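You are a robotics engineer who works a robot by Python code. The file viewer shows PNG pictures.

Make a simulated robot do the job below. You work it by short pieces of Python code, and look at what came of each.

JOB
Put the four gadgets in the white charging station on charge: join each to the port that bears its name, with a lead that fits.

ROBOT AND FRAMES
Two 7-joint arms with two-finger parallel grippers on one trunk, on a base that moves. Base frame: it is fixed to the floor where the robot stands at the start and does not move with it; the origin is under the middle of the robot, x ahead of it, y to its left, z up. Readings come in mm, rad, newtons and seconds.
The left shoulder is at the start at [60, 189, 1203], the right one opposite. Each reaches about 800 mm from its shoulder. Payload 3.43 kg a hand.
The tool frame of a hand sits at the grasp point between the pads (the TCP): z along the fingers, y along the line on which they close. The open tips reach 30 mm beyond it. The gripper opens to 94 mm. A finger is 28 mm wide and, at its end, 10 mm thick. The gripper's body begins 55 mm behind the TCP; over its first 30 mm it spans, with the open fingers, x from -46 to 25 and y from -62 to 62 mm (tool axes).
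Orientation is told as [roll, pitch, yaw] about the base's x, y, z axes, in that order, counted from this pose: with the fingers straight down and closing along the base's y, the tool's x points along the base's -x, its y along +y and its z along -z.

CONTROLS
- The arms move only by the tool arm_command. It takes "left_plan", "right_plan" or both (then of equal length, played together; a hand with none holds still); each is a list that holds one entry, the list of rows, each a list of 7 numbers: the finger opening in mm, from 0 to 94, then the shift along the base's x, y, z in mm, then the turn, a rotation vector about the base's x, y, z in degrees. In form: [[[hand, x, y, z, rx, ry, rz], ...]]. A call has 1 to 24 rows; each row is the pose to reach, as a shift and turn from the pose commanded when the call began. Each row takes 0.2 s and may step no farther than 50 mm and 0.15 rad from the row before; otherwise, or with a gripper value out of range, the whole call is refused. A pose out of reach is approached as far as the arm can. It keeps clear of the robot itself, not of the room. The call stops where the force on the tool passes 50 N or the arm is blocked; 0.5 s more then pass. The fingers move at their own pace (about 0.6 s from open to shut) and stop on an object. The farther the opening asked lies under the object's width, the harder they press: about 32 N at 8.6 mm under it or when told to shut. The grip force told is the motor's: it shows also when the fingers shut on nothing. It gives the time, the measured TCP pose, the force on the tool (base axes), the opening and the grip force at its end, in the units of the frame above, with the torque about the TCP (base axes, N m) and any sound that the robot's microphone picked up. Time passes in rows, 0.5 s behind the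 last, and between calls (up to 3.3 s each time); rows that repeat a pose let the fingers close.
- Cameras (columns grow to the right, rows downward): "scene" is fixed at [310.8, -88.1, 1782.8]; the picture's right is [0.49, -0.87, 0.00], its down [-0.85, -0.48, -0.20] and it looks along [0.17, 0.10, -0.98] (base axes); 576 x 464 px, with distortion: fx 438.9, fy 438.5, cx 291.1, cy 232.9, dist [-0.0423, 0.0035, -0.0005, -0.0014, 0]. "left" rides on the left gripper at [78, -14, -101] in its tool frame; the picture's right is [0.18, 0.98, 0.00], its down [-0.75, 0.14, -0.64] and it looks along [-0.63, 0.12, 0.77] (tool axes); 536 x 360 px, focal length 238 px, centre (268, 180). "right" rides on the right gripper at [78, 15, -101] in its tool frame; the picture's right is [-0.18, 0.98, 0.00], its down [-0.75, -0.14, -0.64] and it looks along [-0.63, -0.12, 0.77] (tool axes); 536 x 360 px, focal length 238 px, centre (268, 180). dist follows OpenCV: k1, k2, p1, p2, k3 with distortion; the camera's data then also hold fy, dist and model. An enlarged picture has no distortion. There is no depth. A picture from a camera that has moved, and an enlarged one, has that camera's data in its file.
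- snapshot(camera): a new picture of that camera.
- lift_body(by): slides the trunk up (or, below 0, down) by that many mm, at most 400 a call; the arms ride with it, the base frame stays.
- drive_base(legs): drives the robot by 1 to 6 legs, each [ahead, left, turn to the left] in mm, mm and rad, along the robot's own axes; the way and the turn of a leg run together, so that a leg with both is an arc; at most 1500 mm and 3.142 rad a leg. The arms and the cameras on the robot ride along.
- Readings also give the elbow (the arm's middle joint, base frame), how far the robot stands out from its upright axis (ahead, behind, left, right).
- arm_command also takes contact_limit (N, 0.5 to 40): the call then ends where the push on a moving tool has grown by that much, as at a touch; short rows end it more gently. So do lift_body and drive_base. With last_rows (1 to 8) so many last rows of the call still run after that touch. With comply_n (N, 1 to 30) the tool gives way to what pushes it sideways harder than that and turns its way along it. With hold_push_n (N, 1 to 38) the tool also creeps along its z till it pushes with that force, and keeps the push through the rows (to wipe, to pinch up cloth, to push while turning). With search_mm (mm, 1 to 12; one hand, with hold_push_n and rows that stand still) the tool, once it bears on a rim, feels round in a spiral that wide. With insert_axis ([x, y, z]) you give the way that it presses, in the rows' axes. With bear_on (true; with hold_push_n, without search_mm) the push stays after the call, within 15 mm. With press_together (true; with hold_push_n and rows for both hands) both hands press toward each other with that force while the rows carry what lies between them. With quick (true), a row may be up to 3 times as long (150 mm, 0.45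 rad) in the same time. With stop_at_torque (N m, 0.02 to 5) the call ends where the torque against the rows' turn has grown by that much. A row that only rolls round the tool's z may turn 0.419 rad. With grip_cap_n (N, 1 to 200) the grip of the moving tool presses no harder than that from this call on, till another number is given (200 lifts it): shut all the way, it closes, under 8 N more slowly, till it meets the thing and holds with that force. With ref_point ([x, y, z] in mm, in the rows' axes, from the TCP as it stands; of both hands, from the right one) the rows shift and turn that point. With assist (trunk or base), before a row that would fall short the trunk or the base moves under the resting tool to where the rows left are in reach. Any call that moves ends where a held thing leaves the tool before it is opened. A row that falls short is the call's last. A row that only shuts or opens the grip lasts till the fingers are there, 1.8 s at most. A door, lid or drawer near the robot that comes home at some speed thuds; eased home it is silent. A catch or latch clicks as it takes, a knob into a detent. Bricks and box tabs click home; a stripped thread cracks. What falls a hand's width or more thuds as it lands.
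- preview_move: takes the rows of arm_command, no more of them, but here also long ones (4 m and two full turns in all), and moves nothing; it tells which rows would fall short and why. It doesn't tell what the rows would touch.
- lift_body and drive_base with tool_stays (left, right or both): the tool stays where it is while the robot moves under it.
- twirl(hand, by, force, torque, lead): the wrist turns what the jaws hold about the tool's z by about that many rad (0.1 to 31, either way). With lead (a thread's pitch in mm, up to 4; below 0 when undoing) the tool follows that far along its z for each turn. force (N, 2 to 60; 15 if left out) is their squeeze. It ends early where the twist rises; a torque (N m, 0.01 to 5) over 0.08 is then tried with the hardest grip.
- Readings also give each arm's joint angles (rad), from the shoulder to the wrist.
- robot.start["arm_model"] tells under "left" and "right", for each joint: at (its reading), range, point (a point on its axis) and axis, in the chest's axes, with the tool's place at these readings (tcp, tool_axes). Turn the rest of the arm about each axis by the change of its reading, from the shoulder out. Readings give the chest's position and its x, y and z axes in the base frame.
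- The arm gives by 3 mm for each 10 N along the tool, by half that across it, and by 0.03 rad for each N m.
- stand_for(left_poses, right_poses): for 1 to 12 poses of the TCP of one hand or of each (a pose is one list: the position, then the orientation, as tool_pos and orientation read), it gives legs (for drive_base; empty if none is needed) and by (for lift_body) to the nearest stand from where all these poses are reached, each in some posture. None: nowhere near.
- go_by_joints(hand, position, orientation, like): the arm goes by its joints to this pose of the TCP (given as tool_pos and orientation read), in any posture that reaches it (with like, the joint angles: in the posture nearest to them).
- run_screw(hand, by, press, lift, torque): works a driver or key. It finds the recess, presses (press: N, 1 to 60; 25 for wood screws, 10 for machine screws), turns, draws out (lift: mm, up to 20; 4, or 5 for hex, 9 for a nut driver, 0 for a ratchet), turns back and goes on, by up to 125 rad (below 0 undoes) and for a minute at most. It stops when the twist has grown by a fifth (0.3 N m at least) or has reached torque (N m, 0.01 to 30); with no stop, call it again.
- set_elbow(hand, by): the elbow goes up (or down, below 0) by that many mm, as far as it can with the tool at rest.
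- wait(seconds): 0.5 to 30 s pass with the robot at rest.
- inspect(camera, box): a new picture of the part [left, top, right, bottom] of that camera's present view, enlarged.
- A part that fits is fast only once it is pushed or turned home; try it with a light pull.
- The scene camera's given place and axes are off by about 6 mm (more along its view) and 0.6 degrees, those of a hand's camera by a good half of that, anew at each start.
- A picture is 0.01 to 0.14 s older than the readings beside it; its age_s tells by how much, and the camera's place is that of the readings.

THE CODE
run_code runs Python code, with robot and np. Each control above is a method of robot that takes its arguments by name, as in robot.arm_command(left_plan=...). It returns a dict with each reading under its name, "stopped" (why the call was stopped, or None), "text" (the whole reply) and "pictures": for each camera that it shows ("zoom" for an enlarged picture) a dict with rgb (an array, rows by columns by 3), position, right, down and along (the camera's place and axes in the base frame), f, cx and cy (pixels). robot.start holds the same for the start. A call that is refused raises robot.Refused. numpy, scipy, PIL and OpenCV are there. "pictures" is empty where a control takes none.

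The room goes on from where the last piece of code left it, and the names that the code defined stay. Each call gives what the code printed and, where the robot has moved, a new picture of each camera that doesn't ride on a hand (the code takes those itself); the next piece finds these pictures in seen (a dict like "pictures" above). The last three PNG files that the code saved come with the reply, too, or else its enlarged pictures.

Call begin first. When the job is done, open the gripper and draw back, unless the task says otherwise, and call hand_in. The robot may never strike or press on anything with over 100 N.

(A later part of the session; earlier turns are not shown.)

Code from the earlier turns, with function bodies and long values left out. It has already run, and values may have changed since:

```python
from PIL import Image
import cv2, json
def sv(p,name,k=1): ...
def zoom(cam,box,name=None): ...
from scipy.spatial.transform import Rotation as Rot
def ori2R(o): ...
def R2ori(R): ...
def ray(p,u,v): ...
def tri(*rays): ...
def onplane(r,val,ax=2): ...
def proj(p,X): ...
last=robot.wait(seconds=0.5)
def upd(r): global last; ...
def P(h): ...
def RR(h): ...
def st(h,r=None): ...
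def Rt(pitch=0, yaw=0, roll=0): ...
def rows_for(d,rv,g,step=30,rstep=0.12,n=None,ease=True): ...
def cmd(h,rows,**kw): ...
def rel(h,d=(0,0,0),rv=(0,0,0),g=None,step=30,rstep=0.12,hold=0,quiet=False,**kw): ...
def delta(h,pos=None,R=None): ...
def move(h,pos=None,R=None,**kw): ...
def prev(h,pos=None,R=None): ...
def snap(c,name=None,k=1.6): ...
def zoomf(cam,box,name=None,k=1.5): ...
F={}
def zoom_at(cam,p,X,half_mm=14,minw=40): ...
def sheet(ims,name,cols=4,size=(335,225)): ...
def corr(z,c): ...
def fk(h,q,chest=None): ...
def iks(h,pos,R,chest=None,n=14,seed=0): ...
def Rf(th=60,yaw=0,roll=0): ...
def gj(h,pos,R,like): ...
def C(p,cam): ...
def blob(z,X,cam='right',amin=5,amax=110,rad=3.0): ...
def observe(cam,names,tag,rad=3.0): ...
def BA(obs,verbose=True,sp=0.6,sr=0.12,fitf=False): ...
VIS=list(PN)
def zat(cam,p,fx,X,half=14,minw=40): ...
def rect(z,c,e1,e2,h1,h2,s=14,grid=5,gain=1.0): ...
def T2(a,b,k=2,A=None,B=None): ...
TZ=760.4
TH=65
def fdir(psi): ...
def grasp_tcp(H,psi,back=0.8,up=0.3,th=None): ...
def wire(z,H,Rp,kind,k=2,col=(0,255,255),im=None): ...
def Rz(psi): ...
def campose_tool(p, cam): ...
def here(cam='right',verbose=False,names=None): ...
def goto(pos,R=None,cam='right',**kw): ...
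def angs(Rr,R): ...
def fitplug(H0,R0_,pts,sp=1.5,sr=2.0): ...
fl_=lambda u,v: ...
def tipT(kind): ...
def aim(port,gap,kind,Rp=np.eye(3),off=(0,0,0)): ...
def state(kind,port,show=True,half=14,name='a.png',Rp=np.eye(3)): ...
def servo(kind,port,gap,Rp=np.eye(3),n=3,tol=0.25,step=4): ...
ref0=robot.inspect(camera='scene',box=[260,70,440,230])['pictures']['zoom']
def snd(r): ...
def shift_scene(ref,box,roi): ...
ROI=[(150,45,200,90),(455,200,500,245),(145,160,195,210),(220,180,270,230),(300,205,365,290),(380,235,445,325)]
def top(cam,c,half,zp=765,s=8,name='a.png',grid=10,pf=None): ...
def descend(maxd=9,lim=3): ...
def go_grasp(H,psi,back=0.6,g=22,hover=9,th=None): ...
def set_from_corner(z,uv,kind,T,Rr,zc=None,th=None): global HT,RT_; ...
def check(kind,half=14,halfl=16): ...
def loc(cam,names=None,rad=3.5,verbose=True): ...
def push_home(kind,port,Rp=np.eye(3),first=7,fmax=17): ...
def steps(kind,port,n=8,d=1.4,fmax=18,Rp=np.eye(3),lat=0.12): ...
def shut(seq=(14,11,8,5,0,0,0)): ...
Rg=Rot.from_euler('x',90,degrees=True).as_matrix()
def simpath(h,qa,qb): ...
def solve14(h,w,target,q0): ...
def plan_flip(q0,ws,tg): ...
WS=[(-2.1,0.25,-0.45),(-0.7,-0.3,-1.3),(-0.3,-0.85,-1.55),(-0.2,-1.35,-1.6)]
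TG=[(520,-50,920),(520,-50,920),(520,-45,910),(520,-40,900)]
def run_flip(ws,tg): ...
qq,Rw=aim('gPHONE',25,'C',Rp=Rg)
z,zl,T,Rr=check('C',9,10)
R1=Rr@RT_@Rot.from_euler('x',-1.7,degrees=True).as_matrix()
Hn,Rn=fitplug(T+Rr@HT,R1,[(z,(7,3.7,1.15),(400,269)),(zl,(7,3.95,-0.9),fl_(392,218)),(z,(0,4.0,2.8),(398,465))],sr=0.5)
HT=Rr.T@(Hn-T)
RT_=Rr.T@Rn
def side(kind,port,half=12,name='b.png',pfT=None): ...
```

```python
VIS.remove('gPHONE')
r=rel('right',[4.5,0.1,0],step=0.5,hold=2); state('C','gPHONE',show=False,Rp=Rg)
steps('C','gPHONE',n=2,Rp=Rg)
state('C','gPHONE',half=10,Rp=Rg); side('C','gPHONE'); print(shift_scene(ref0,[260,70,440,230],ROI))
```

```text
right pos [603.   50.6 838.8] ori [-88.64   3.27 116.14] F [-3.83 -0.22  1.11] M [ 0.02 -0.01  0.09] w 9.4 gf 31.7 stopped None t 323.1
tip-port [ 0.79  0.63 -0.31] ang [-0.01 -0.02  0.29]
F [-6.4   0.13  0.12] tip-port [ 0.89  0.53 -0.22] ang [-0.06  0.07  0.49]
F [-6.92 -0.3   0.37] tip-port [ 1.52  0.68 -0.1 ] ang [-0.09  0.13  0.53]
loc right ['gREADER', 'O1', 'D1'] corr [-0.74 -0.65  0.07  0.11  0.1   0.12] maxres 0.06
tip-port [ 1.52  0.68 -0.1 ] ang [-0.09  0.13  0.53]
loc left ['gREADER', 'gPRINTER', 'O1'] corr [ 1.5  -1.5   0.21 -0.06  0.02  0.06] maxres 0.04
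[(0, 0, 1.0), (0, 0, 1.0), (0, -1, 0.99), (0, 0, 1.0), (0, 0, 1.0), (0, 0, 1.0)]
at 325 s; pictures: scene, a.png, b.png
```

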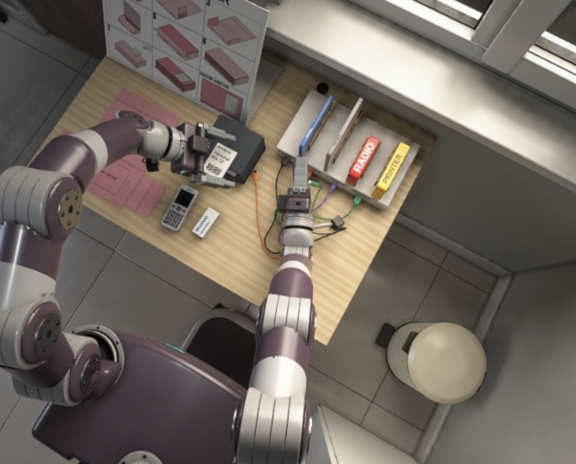

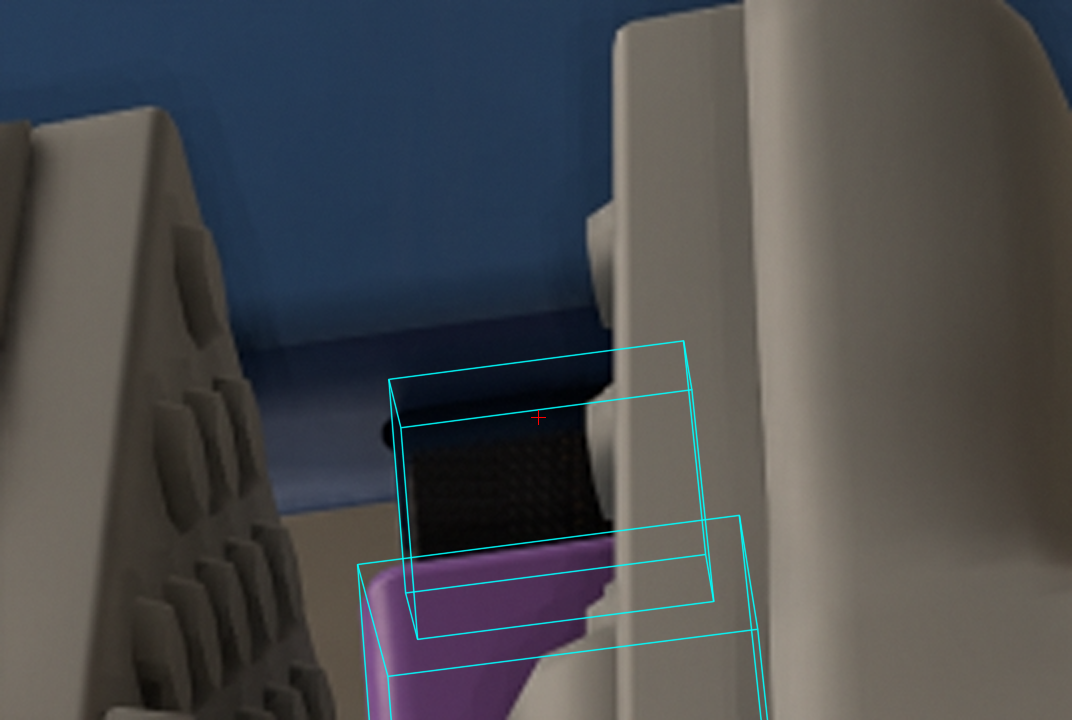

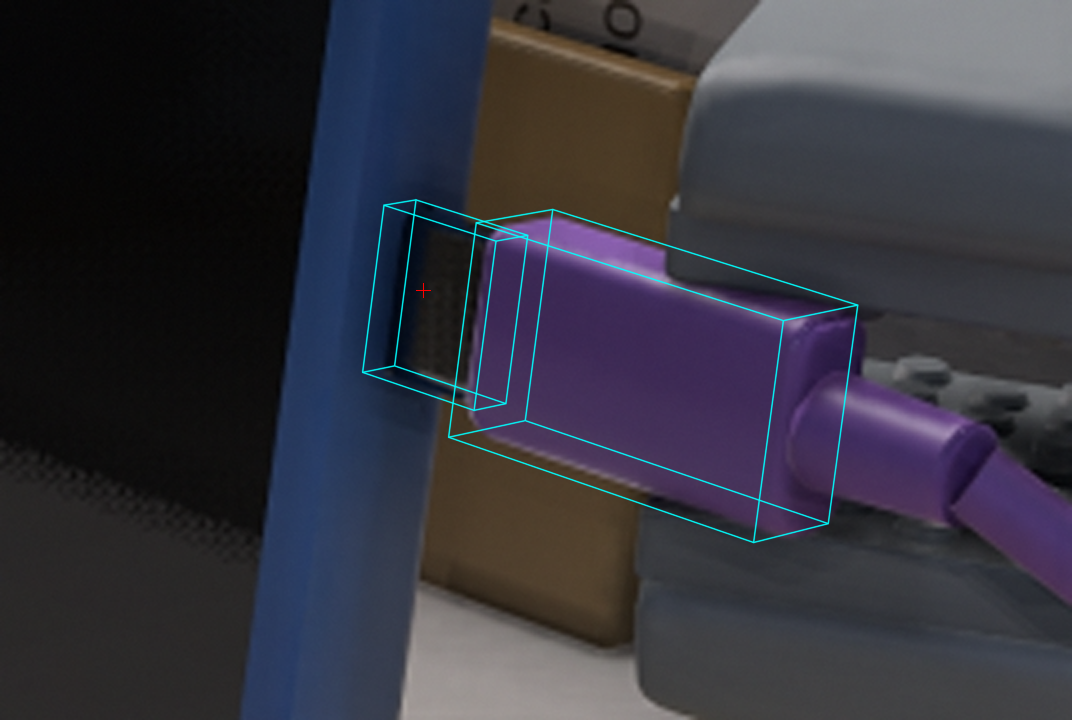

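```python
def subshift(a,b,roi,m=25):
    x0,y0,x1,y1=roi
    g0=a['rgb'][y0:y1,x0:x1].astype(np.float32).mean(2); g1=b['rgb'][y0-m:y1+m,x0-m:x1+m].astype(np.float32).mean(2)
    s=cv2.matchTemplate(g1,g0,cv2.TM_CCOEFF_NORMED); j,i=np.unravel_index(s.argmax(),s.shape)
    def pk(l,c,r): return 0.5*(l-r)/(l-2*c+r)
    di=pk(*s[j,i-1:i+2]) if 0<i<s.shape[1]-1 else 0; dj=pk(*s[j-1:j+2,i]) if 0<j<s.shape[0]-1 else 0
    c=np.array([(x0+x1)/2,(y0+y1)/2]); X0=onplane(ray(a,*c),875); X1=onplane(ray(a,*(c+[i+di-m,j+dj-m])),875)
    return (X1-X0)[:2].round(2),round(float(s.max()),2)
def gad():
    z=robot.inspect(camera='scene',box=[260,70,440,230])['pictures']['zoom']
    for nm,roi in dict(phone=(155,165,185,200),phone_back=(215,68,245,100),reader=(232,185,264,225),radio=(300,205,365,290),printer=(380,235,445,325),station=(455,200,500,245)).items(): print(nm,*subshift(ref0,z,roi),end=' | ')
    print()
gad()
for i in range(2):
    steps('C','gPHONE',n=1,Rp=Rg); gad()
state('C','gPHONE',half=10,Rp=Rg); side('C','gPHONE');
```

```text
phone [0.6  0.32] 0.99 | phone_back [ 0.04 -0.01] 1.0 | reader [-0.   -0.02] 1.0 | radio [ 0. -0.] 1.0 | printer [0. 0.] 1.0 | station [0.01 0.02] 1.0 | 
F [-10.74   0.01   1.96] tip-port [ 2.08  0.46 -0.24] ang [ 0.09 -0.09  0.66]
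phone [0.62 0.38] 0.99 | phone_back [0.09 0.08] 1.0 | reader [-0.   -0.02] 1.0 | radio [ 0. -0.] 1.0 | printer [0. 0.] 1.0 | station [-0.    0.01] 1.0 | 
F [-10.81   0.87   1.37] tip-port [ 2.55  0.46 -0.24] ang [-0.01  0.05  0.72]
phone [0.61 0.34] 0.99 | phone_back [0.07 0.05] 1.0 | reader [-0.   -0.02] 1.0 | radio [0. 0.] 1.0 | printer [0. 0.] 1.0 | station [0.   0.01] 1.0 | 
loc right ['gREADER', 'O1', 'D1'] corr [ 0.86 -0.72 -0.29  0.1   0.06  0.06] maxres 0.08
tip-port [ 2.55  0.46 -0.24] ang [-0.01  0.05  0.72]
loc left ['gREADER', 'gPRINTER', 'O1'] corr [ 1.54 -1.6   0.19 -0.07  0.02  0.05] maxres 0.04
at 328 s; pictures: scene, a.png, b.png
```

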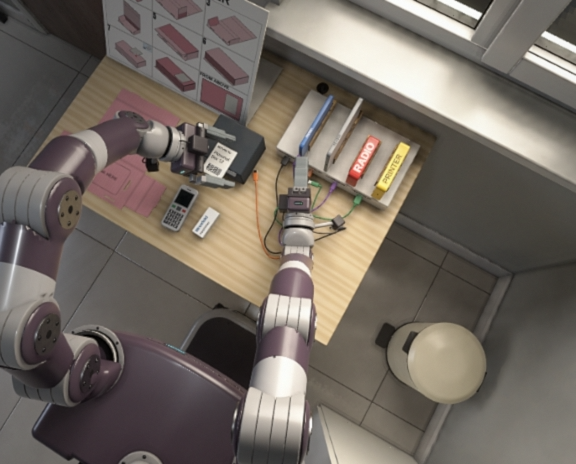

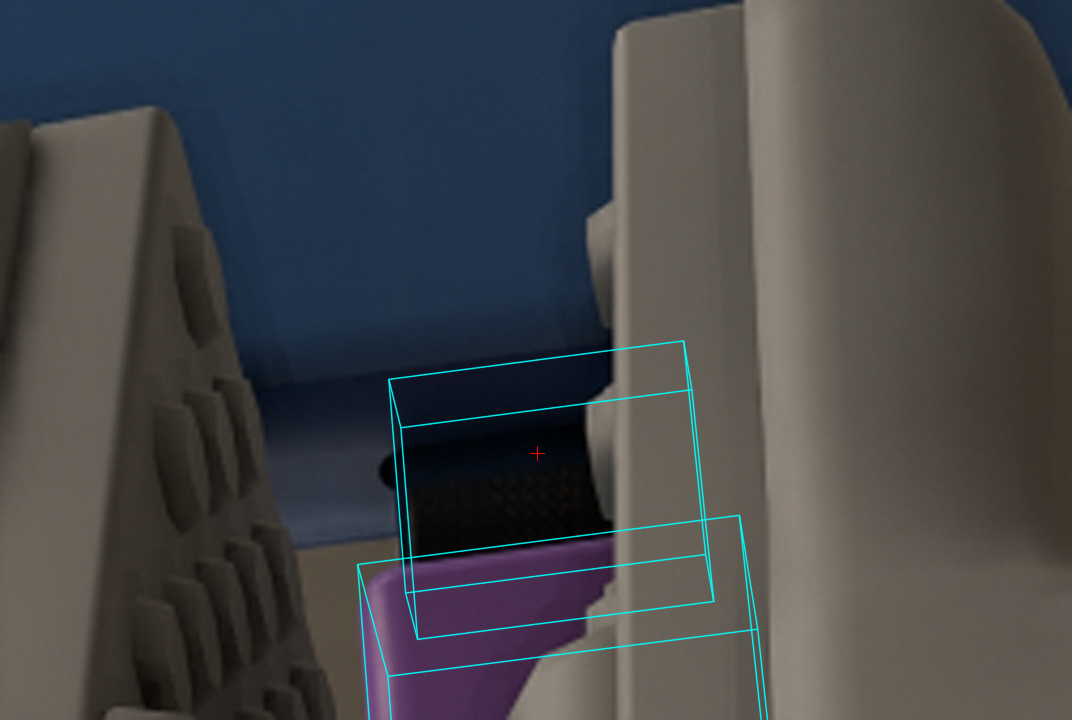

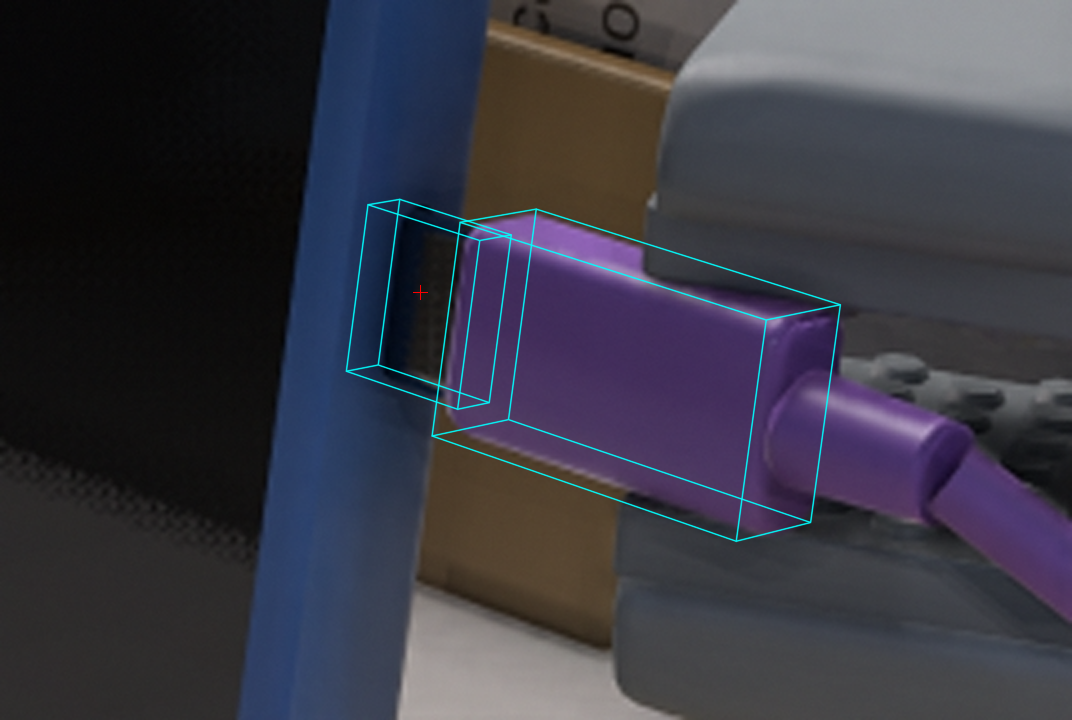

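```python
print(steps('C','gPHONE',n=7,Rp=Rg)); gad()
state('C','gPHONE',half=10,Rp=Rg); side('C','gPHONE');
```

```text
F [-13.37  -0.61   1.33] tip-port [ 3.04  0.51 -0.23] ang [-0.02  0.07  0.73]
F [-14.88   0.17   1.7 ] tip-port [ 3.63  0.65 -0.24] ang [-0.07  0.1   0.92]
['heard: snap']
F [-12.59  -0.2    0.8 ] tip-port [ 7.04  0.92 -0.2 ] ang [-0.1   0.04  0.88]
F [-14.63   0.76   2.06] tip-port [ 7.23  0.55 -0.2 ] ang [-0.08  0.02  0.96]
True
phone [0.58 0.25] 0.99 | phone_back [0.06 0.02] 1.0 | reader [-0.   -0.02] 1.0 | radio [0. 0.] 1.0 | printer [ 0. -0.] 1.0 | station [0.   0.01] 1.0 | 
loc right ['gREADER', 'O1', 'D1'] corr [-0.65 -0.35  0.19  0.13  0.1   0.16] maxres 0.1
tip-port [ 7.24  0.55 -0.2 ] ang [-0.08  0.02  0.96]
outlier O2 1.65
loc left ['gREADER', 'gPRINTER', 'O1'] corr [ 1.   -1.11  0.91  0.01  0.02  0.05] maxres 0.05
at 332 s; pictures: scene, a.png, b.png
```

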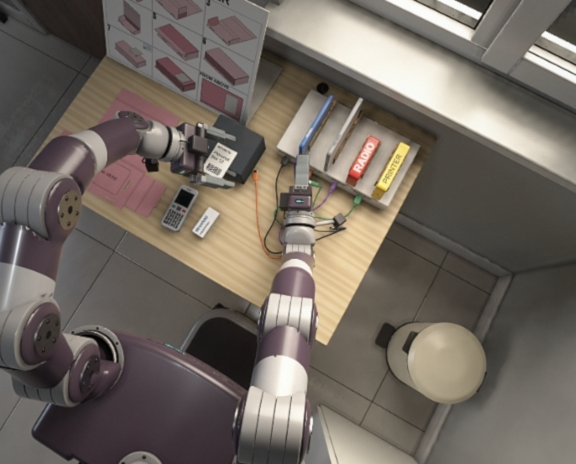

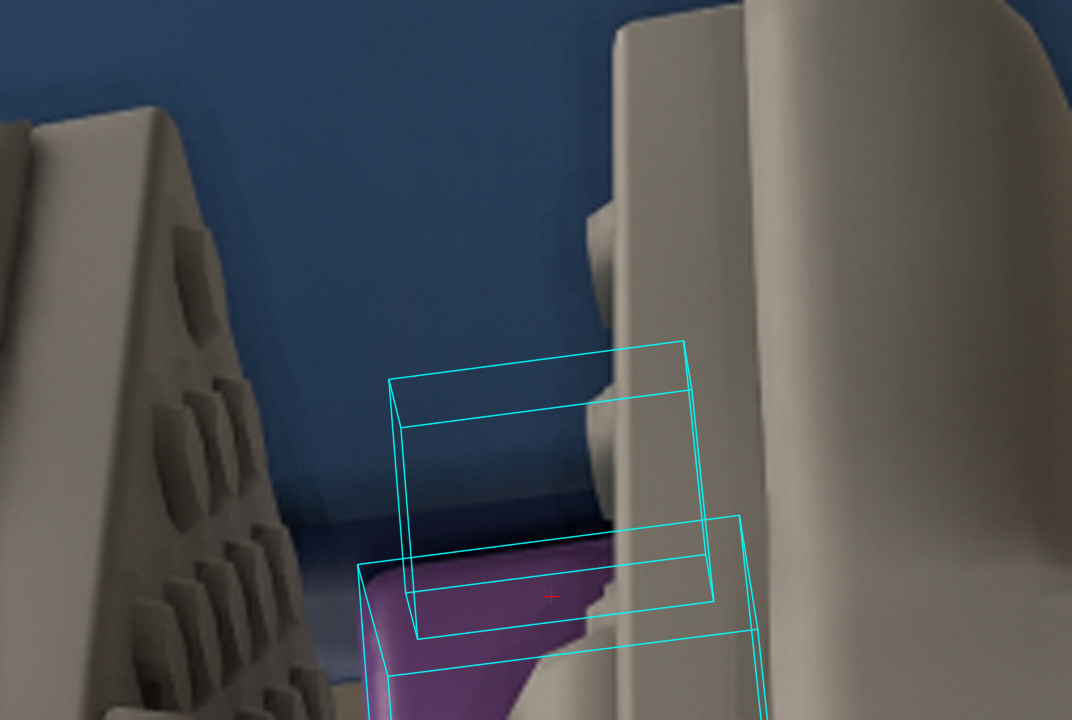

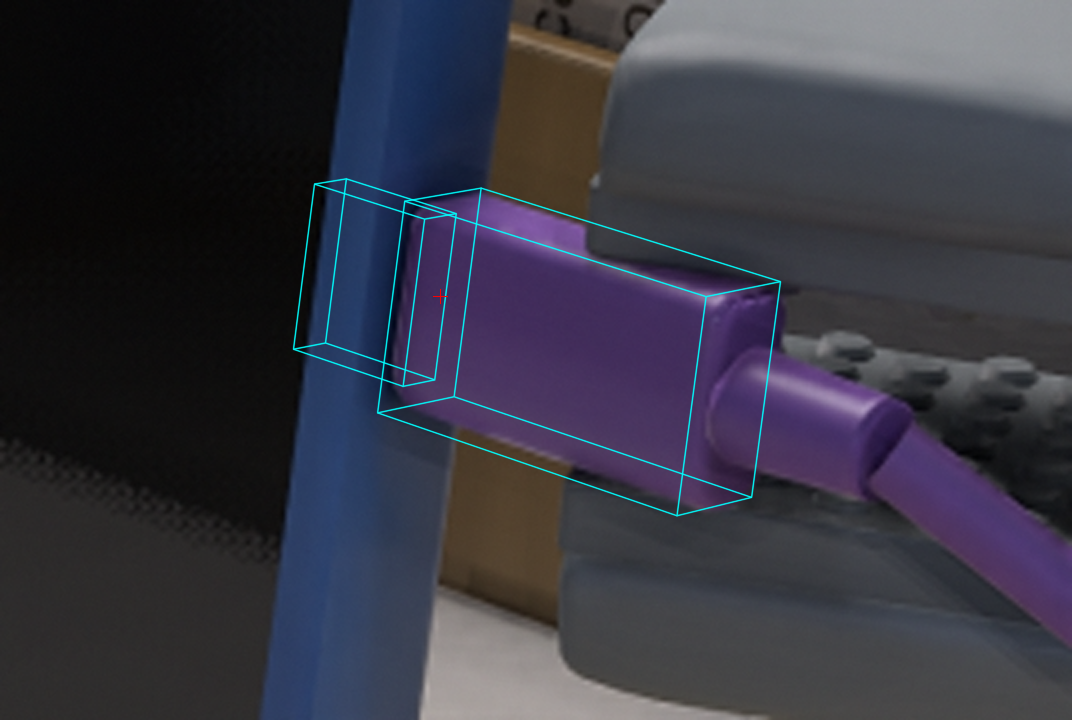

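```python
r=rel('right',[-4,0,0],step=1,hold=2); snd(r)
r=rel('right',g=22,hold=3); snd(r)
rel('right',[-14,-18,0],step=4)
rel('right',[-25,-35,15],step=8)
rel('right',[-30,-50,40],step=12)
gad()
snap('left','a.png'); zoomf('scene',[220,130,400,300],'b.png',1.8);
```

```text
right pos [609.3  49.3 838.9] ori [-88.41   3.32 116.2 ] F [-6.41 -0.44 -0.71] M [0.01 0.04 0.12] w 9.4 gf 31.5 stopped None t 333.2
right pos [609.2  49.6 838.8] ori [-88.24   3.21 116.2 ] F [-0.18 -0.19 -0.06] M [0.06 0.01 0.01] w 22.5 gf 0.1 stopped None t 334.8
right pos [597.2  32.1 839.2] ori [-88.75   3.27 116.08] F [0.2 0.3 0.3] M [ 0.    0.04 -0.03] w 22.5 gf 0.0 stopped None t 336.3
right pos [572.4  -3.  855.7] ori [-88.69   3.21 116.02] F [-0.2 -0.8 -0.7] M [-0.01  0.    0.04] w 22.5 gf 0.0 stopped None t 338.0
right pos [540.9 -51.7 895.8] ori [-88.69   3.09 116.02] F [ 0.7  0.5 -0.6] M [ 0.    0.03 -0.01] w 22.5 gf 0.0 stopped None t 339.7
phone [0.25 0.01] 0.97 | phone_back [ 0.03 -0.03] 1.0 | reader [-0.   -0.02] 1.0 | radio [ 0. -0.] 1.0 | printer [ 0. -0.] 1.0 | station [ 0.01 -0.  ] 1.0 |
at 340 s; pictures: scene, a.png, b.png
```

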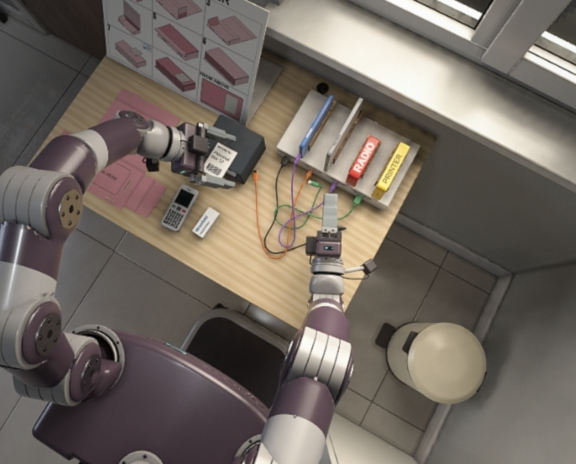

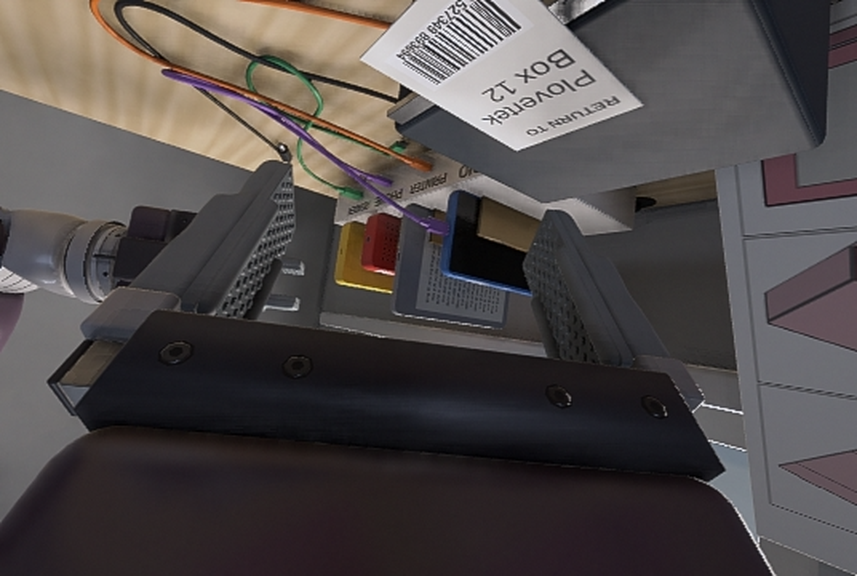

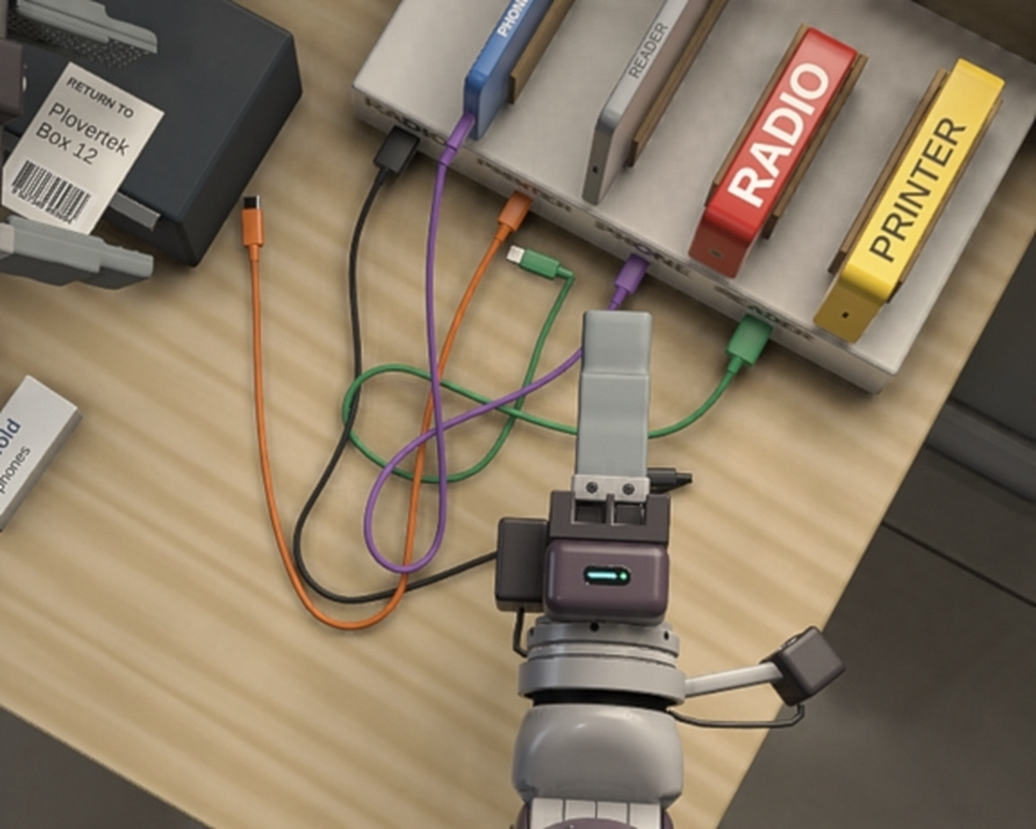

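```python
move('right',[520,-50,910],step=12)
WB=[(-0.3,-0.85,-1.55),(-0.7,-0.3,-1.3),(-2.1,0.25,-0.5)]
run_flip(WB,[(520,-50,925),(520,-50,935),(520,-45,935)])
move('right',[540,0,880],Rf(48,0),g=94,step=15); print(last['right_joint angles'])
snap('right','b.png')
zt,_=top('right',[570,10],55,s=7,name='a.png',pf=loc('right'))
```

```text
right pos [521.9 -53.1 909.9] ori [-88.69   3.21 116.02] F [ 0.2 -0.4  0.2] M [0.03 0.03 0.02] w 22.5 gf 0.0 stopped None t 340.7
right pos [520.9 -49.1 924.9] ori [-62.22   3.09 117.46] F [ 0.9 -0.1  0.3] M [-0.01 -0.05  0.02] w 22.5 gf 0.1 stopped None t 342.1
[-0.197, 0.04, 1.161, 1.555, -0.342, -0.717, -1.489] [2.1, 0.9, 1076.1]
right pos [520.5 -51.6 935.5] ori [-41.71   7.56 126.74] F [ 0.8 -0.2  0. ] M [ 0.02 -0.01 -0.02] w 22.5 gf 0.1 stopped None t 343.5
[-0.213, 0.15, 0.784, 1.649, -0.866, -0.246, -1.127] [2.1, 1.0, 1076.1]
right pos [519.8 -45.2 934.3] ori [-11.23  37.59 164.38] F [-0.8  0.4 -0.1] M [-0.03  0.01 -0.01] w 22.5 gf 0.1 stopped None t 345.2
[-0.396, 0.11, 0.873, 1.524, -1.637, 0.22, -0.976] [1.9, 0.4, 1075.7]
right pos [541.1   0.8 880.1] ori [ -0.29  47.9  179.68] F [-0.4  1.3  0.3] M [ 0.01 -0.02 -0.03] w 94.0 gf 0.1 stopped None t 346.6
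[-0.522, 0.208, 1.204, 1.124, -1.957, 0.41, -0.782]
loc right ['gREADER', 'gRADIO', 'gPRINTER', 'O1', 'D1', 'O2', 'D2'] corr [-0.86  0.59 -1.09  0.05  0.15  0.06] maxres 0.18
at 347 s; pictures: scene, b.png, a.png
```

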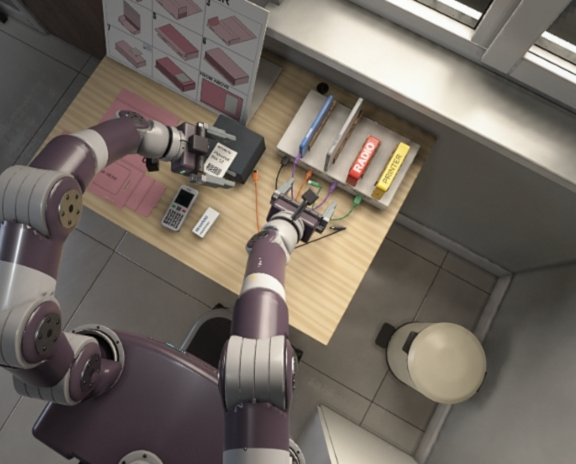

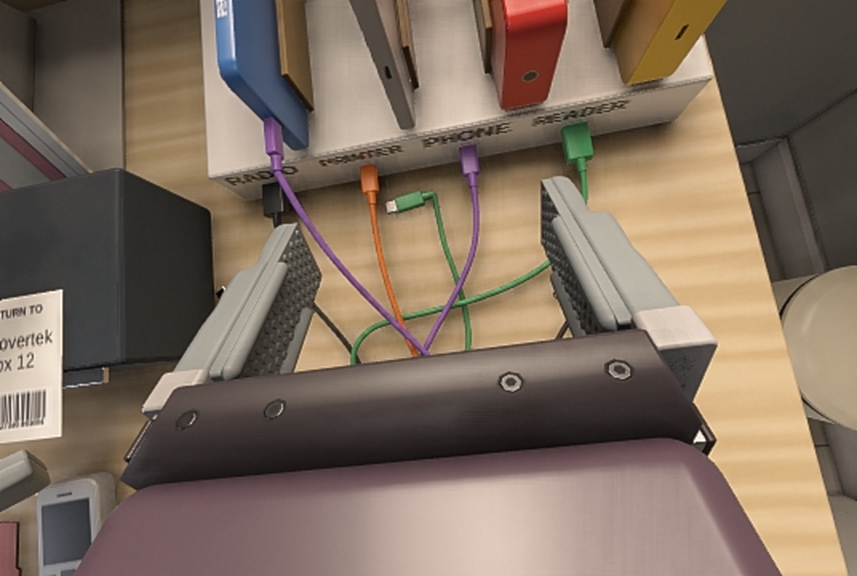

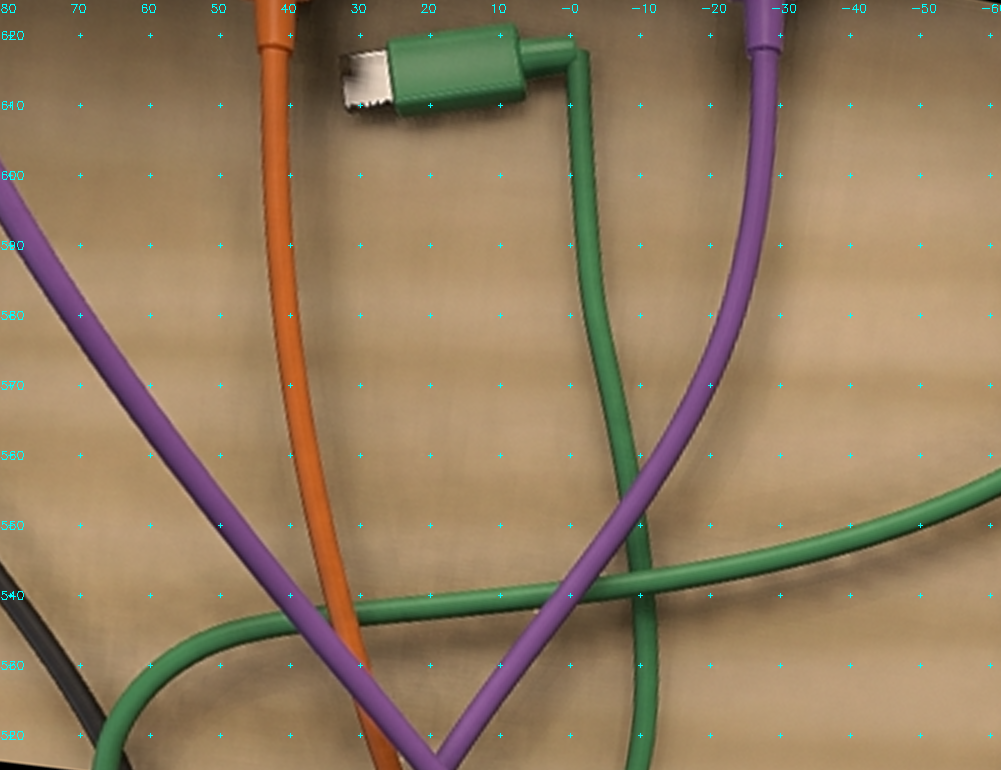

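```python
def low_tcp(x,y,psi,th,up=0.3):
    t=np.radians(th); q=np.array([x,y,0.])-fdir(psi)*(30*np.sin(t)-14*np.cos(t)); q[2]=TZ+30*np.cos(t)+14*np.sin(t)+up; return q
q=low_tcp(598,-1.5,2,42)
move('right',q+[0,0,45],Rf(42,2),g=13,step=12)
goto(q+[0,0,7],Rf(42,2),step=6,hold=1)
descend(11)
p,fx,T,Rr=here(verbose=True); print(T-q,last['right_joint angles'])
sv(zat('right',p,fx,[605,0,765],35),'a.png',1.6)
```

```text
right pos [587.  -3. 838.] ori [  -0.06   41.77 -177.85] F [ 0.  -0.2  0.9] M [0.   0.   0.01] w 13.6 gf 0.1 stopped None t 348.2
right pos [587.3   0.  798.9] ori [  -0.06   41.94 -177.96] F [ 0.2  0.4 -0.1] M [ 0.   -0.01 -0.02] w 13.6 gf 0.1 stopped None t 349.9
right pos [587.6  -1.4 791.5] ori [  -0.06   41.94 -177.96] F [0.6 0.  0. ] M [ 0.02 -0.01  0.  ] w 13.6 gf 0.1 stopped stopped in row 19 (right hand): the force on the tool changed by as much as was asked; the commanded pose now lies on the row's line, as far along as the tool got t 354.2
loc right ['O1', 'D1', 'O2', 'D2'] corr [ 0.47 -0.29 -0.25  0.03  0.   -0.06] maxres 0.16
[-0.18  0.18 -0.34] [-0.44, 0.648, 1.03, 0.873, -1.925, 0.283, -0.897]
at 354 s; pictures: scene, a.png
```

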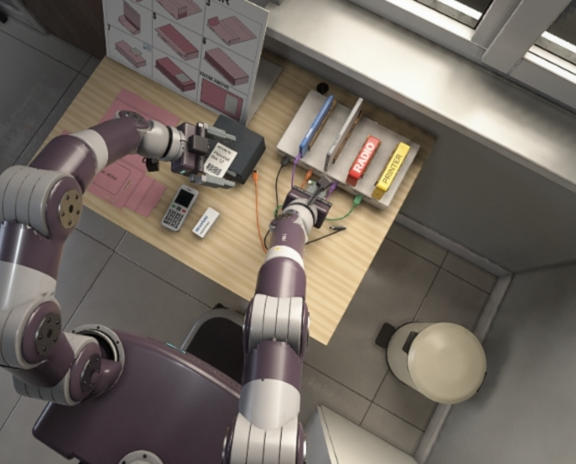

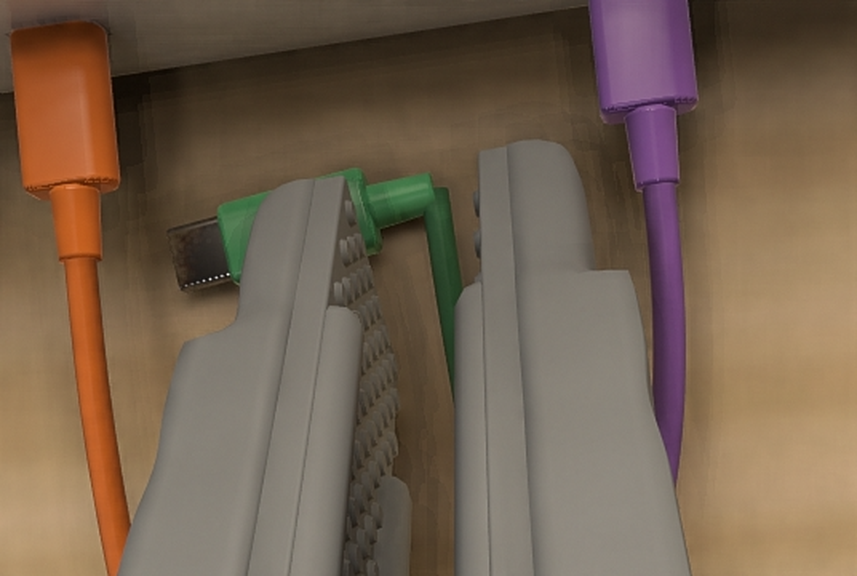

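```python
shut((9,6,3,0,0,0))
rel('right',[-20,3,1.5],step=2)
rel('right',[-22,5,5],step=2)
p,fx,T,Rr=here(); sv(zat('right',p,fx,[590,10,765],40),'a.png',1.6)
```

```text
right pos [587.9   0.5 791.5] ori [   0.11   42.17 -177.79] F [-0.07 -0.04  0.32] M [-0.02  0.    0.01] w 2.2 gf 32.3 stopped None t 356.4
right pos [569.2   3.2 792.9] ori [   0.11   42.17 -177.79] F [-0.8 -0.4  0.5] M [0.03 0.01 0.03] w 2.2 gf 32.5 stopped None t 358.9
right pos [545.8   8.9 797. ] ori [   0.     42.17 -177.79] F [0.3 0.1 0.1] M [-0.02  0.02 -0.04] w 2.2 gf 31.8 stopped None t 361.6
at 362 s; pictures: scene, a.png
```

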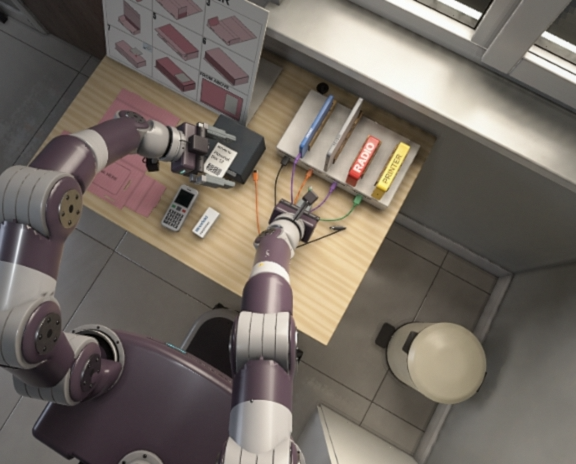

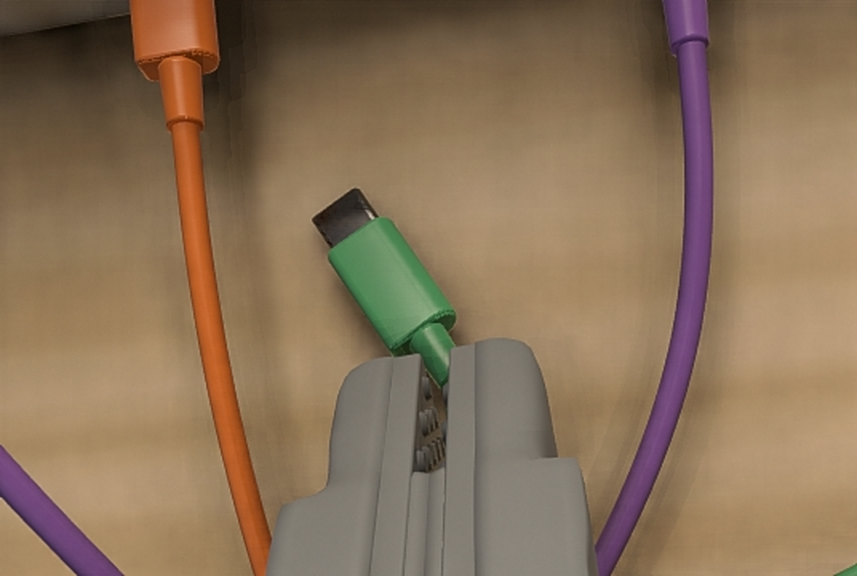

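```python
rel('right',[-7,7,-2],step=1.5)
rel('right',g=12,hold=3)
rel('right',[0,0,30],step=5)
move('right',[545,5,865],Rf(48,0),g=70,step=10)
zt,_=top('right',[585,10],50,s=7,name='a.png',pf=loc('right'))
```

```text
right pos [539.2  14.5 797.2] ori [   0.11   42.17 -177.79] F [-1.1  0.2 -0.2] M [-0.02  0.01  0.  ] w 2.2 gf 31.9 stopped None t 363.4
right pos [539.2  14.9 797.2] ori [   0.06   42.06 -177.85] F [-0.18 -0.18  0.09] M [-0.04 -0.02 -0.02] w 11.9 gf 0.0 stopped None t 364.8
right pos [538.8  15.3 827. ] ori [   0.06   42.06 -177.85] F [-0.1 -0.8  0.3] M [0.   0.   0.02] w 11.9 gf 0.0 stopped None t 366.4
right pos [546.3   4.2 862.9] ori [  0.23  48.19 180.02] F [ 0.2  1.2 -0.6] M [ 0.04 -0.01  0.  ] w 69.6 gf 0.1 stopped None t 367.7
loc right ['gREADER', 'gRADIO', 'gPRINTER', 'O1', 'D1', 'O2', 'D2'] corr [ 0.76 -1.28 -0.21 -0.02  0.09 -0.05] maxres 0.06
at 368 s; pictures: scene, a.png
```

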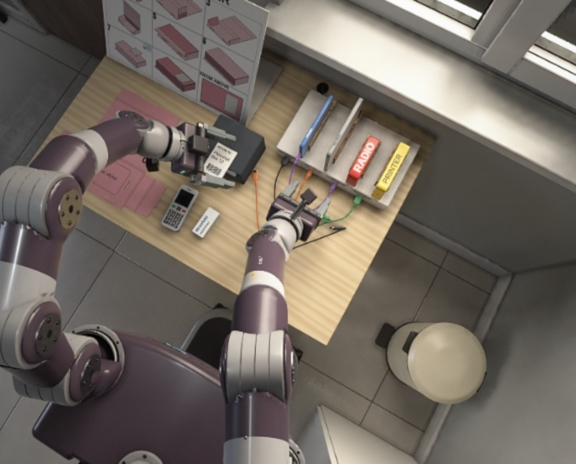

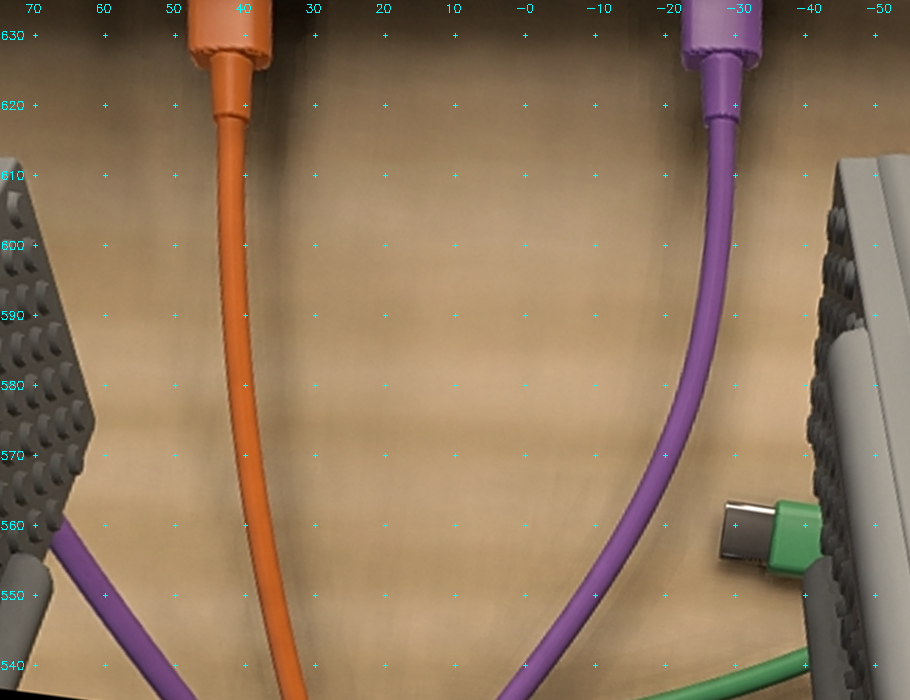

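```python
move('right',[500,-55,880],Rf(50,-5),g=94,step=15)
snap('right','c.png')
zt,_=top('right',[545,-55],60,s=6,name='a.png',pf=loc('right'))
move('right',[520,-280,930],Rf(TH,-35))
zoomf('scene',[220,150,400,320],'b.png',1.8);
```

```text
right pos [499.4 -54.3 881.3] ori [ -0.11  49.96 174.81] F [0.6 0.4 0.8] M [ 0.01  0.   -0.05] w 94.1 gf 0.1 stopped None t 369.4
loc right ['gREADER', 'gRADIO', 'O1', 'O2', 'D2'] corr [-0.01 -0.7   0.6   0.09  0.    0.06] maxres 0.12
right pos [ 519.7 -280.   929.9] ori [ -0.34  64.92 144.9 ] F [-0.1  0.1 -0.2] M [ 0.03  0.02 -0.02] w 94.1 gf 0.1 stopped None t 371.6
at 372 s; pictures: scene, c.png, a.png, b.png
```

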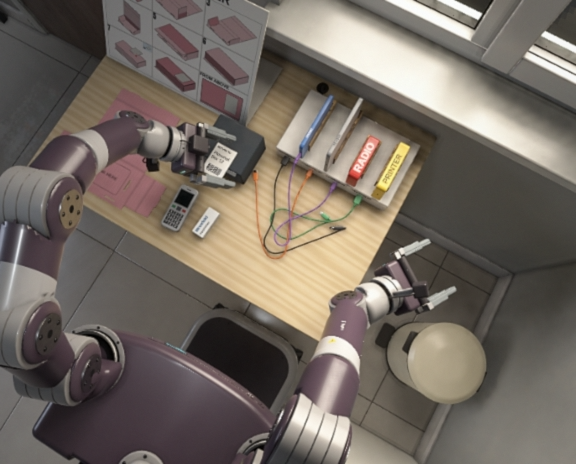

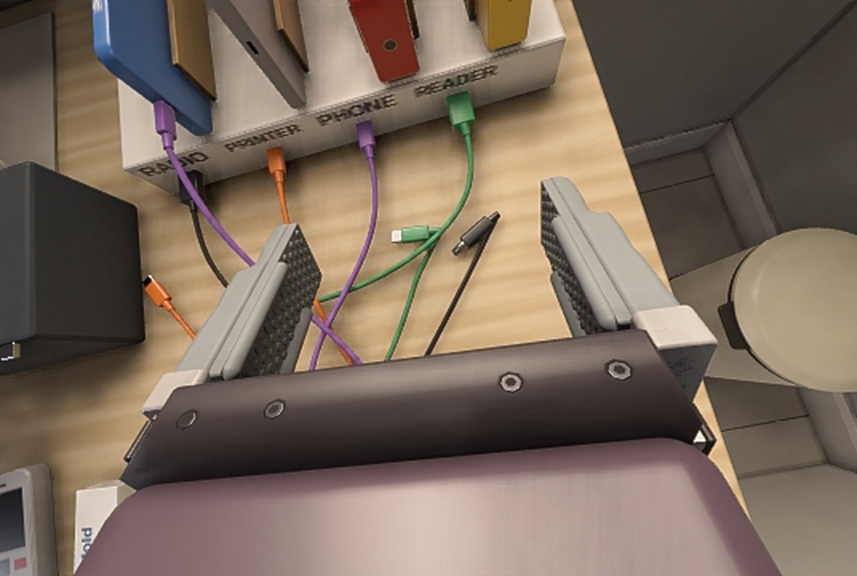

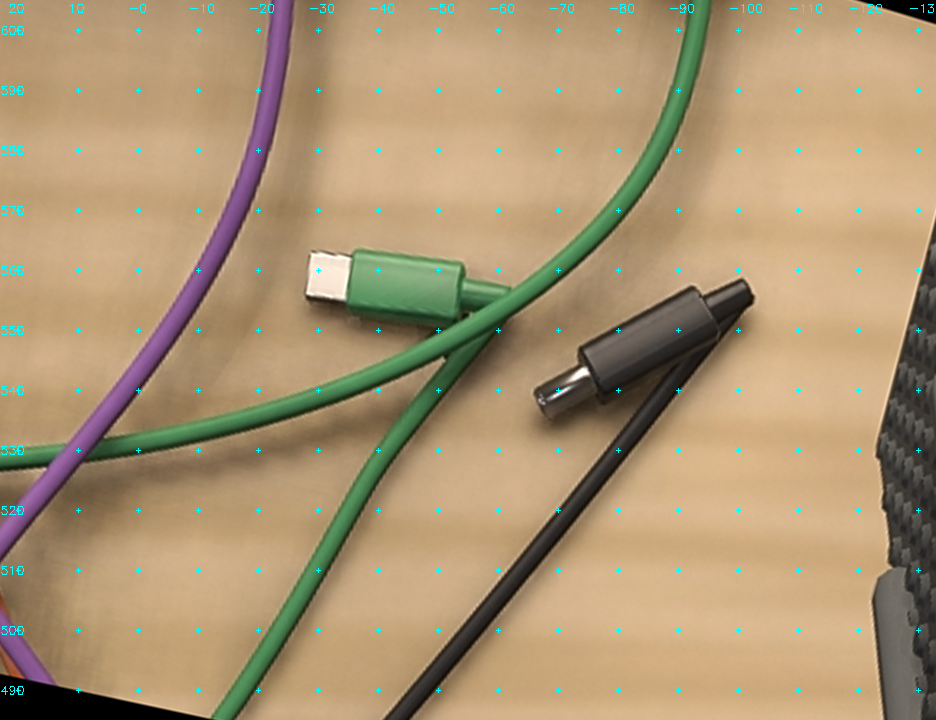

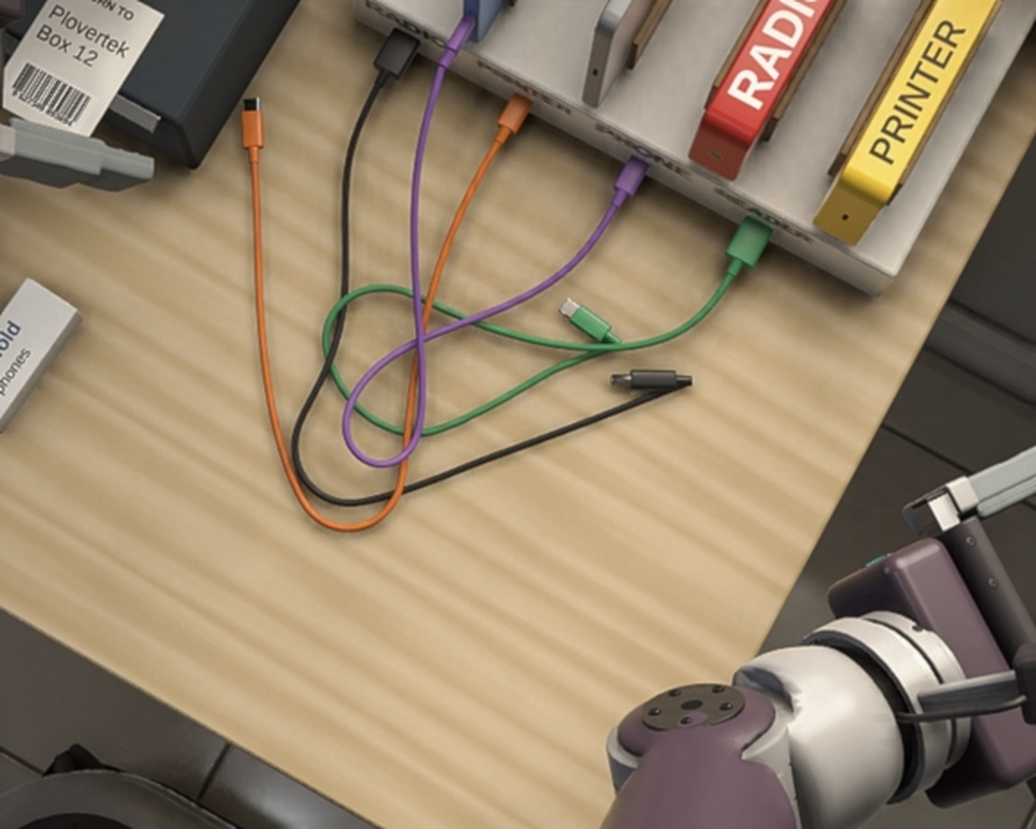

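```python
TH=60
O=np.array([556,-62.,0]); psi=50; f=fdir(psi); lf=fdir(psi+90)
c0=O+22*f+8.5*lf; q=low_tcp(c0[0],c0[1],psi,TH); print(q,iks('right',q,Rf(TH,psi),n=10))
move('right',[530,-70,920],Rf(55,-8),g=33,step=20)
run_flip(WS[:3],[(520,-50,935),(520,-50,935),(520,-55,925)])
prev('right',q+[-10,-10,80],Rf(TH,psi))
```

```text
[551.43 -54.22 787.82] [array([0.01, 0.63, 1.25, 0.84, 1.99, 0.82, 0.45]), array([ 0.  ,  0.62,  1.26,  0.82, -1.16, -0.82, -2.68])]
right pos [529.6 -70.7 920.1] ori [  0.4   55.06 172.12] F [0.3 0.  0.8] M [0.06 0.   0.  ] w 33.1 gf 0.1 stopped None t 374.3
right pos [520.4 -49.4 934.4] ori [-14.32  37.64 159.68] F [0.  0.6 0. ] M [-0.01  0.02 -0.02] w 33.1 gf 0.0 stopped None t 375.7
[-0.387, 0.051, 0.972, 1.47, -1.651, 0.222, -0.908] [1.5, 0.8, 1074.3]
right pos [520.6 -49.7 934.2] ori [-41.83   7.33 126.39] F [ 0.3  0.1 -0.3] M [-0.01 -0.05  0.  ] w 33.1 gf 0.0 stopped None t 377.2
[-0.213, 0.0, 1.047, 1.454, -1.164, -0.204, -0.815] [1.7, 0.7, 1074.3]
right pos [521.  -54.7 924.7] ori [-61.94   2.75 117.  ] F [ 0.2 -0.3 -0.1] M [ 0.   -0.01 -0.02] w 33.1 gf 0.2 stopped None t 378.7
[-0.187, -0.257, 1.613, 1.203, -0.461, -0.531, -1.344] [1.3, 0.6, 1074.3]
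every row is in reach
at 379 s; pictures: scene
```

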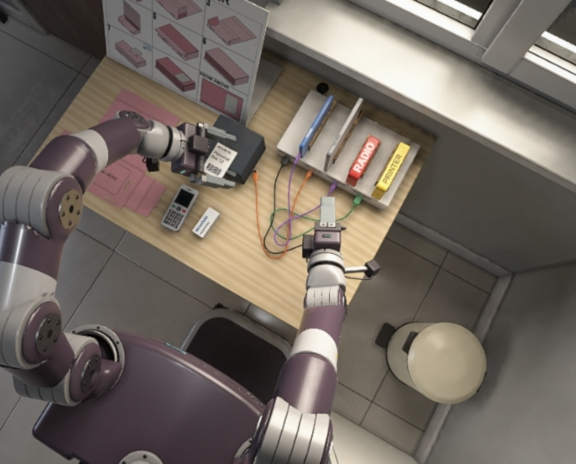

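```python
move('right',q+[-10,-10,80],Rf(TH,psi),step=15); print(last['right_joint angles'])
goto(q+[0,0,24],Rf(TH,psi),step=10,hold=1)
p,fx,T,Rr=here(verbose=True); print(T-q); sv(p,'b.png',1.6)
def fingers(im,c,half,s,T,Rr,w):
    # draw the fingers' footprints (low corner .. 20 mm behind) on a top view
    for sg in(1,-1):
        pts=[T+Rr@np.array(a,float) for a in([-14,sg*w/2,30],[-14,sg*(w/2+10),30],[-14,sg*(w/2+10),10],[-14,sg*w/2,10])]
        uv=np.array([[(c[1]+half*1.3-a[1])*s,(c[0]+half-a[0])*s] for a in pts]).astype(np.int32)
        cv2.polylines(im,[uv],True,(255,255,0),1); cv2.line(im,tuple(uv[0]),tuple(uv[1]),(255,0,0),2)
    return im
zt,im=top('right',[558,-48],36,s=10,name=None,pf=(p,fx)); Image.fromarray(fingers(im,[558,-48],36,10,T,Rr,33)).save('a.png')
```

```text
right pos [541.1 -65.8 868.1] ori [   0.69   60.22 -129.37] F [-0.6  0.6  0.2] M [0.01 0.04 0.06] w 33.1 gf 0.0 stopped None t 382.3
[0.035, 0.168, 1.602, 0.73, -1.379, -0.77, -2.407]
right pos [550.6 -53.3 811.2] ori [   0.29   60.22 -129.6 ] F [0.  0.4 0.2] M [ 0.   -0.01  0.02] w 33.1 gf 0.1 stopped None t 383.9
loc right ['gRADIO', 'O1', 'O2', 'D2'] corr [ 0.03  0.82 -0.03 -0.02  0.04  0.09] maxres 0.13
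[-0.48  0.24 24.  ]
at 384 s; pictures: scene, b.png, a.png
```

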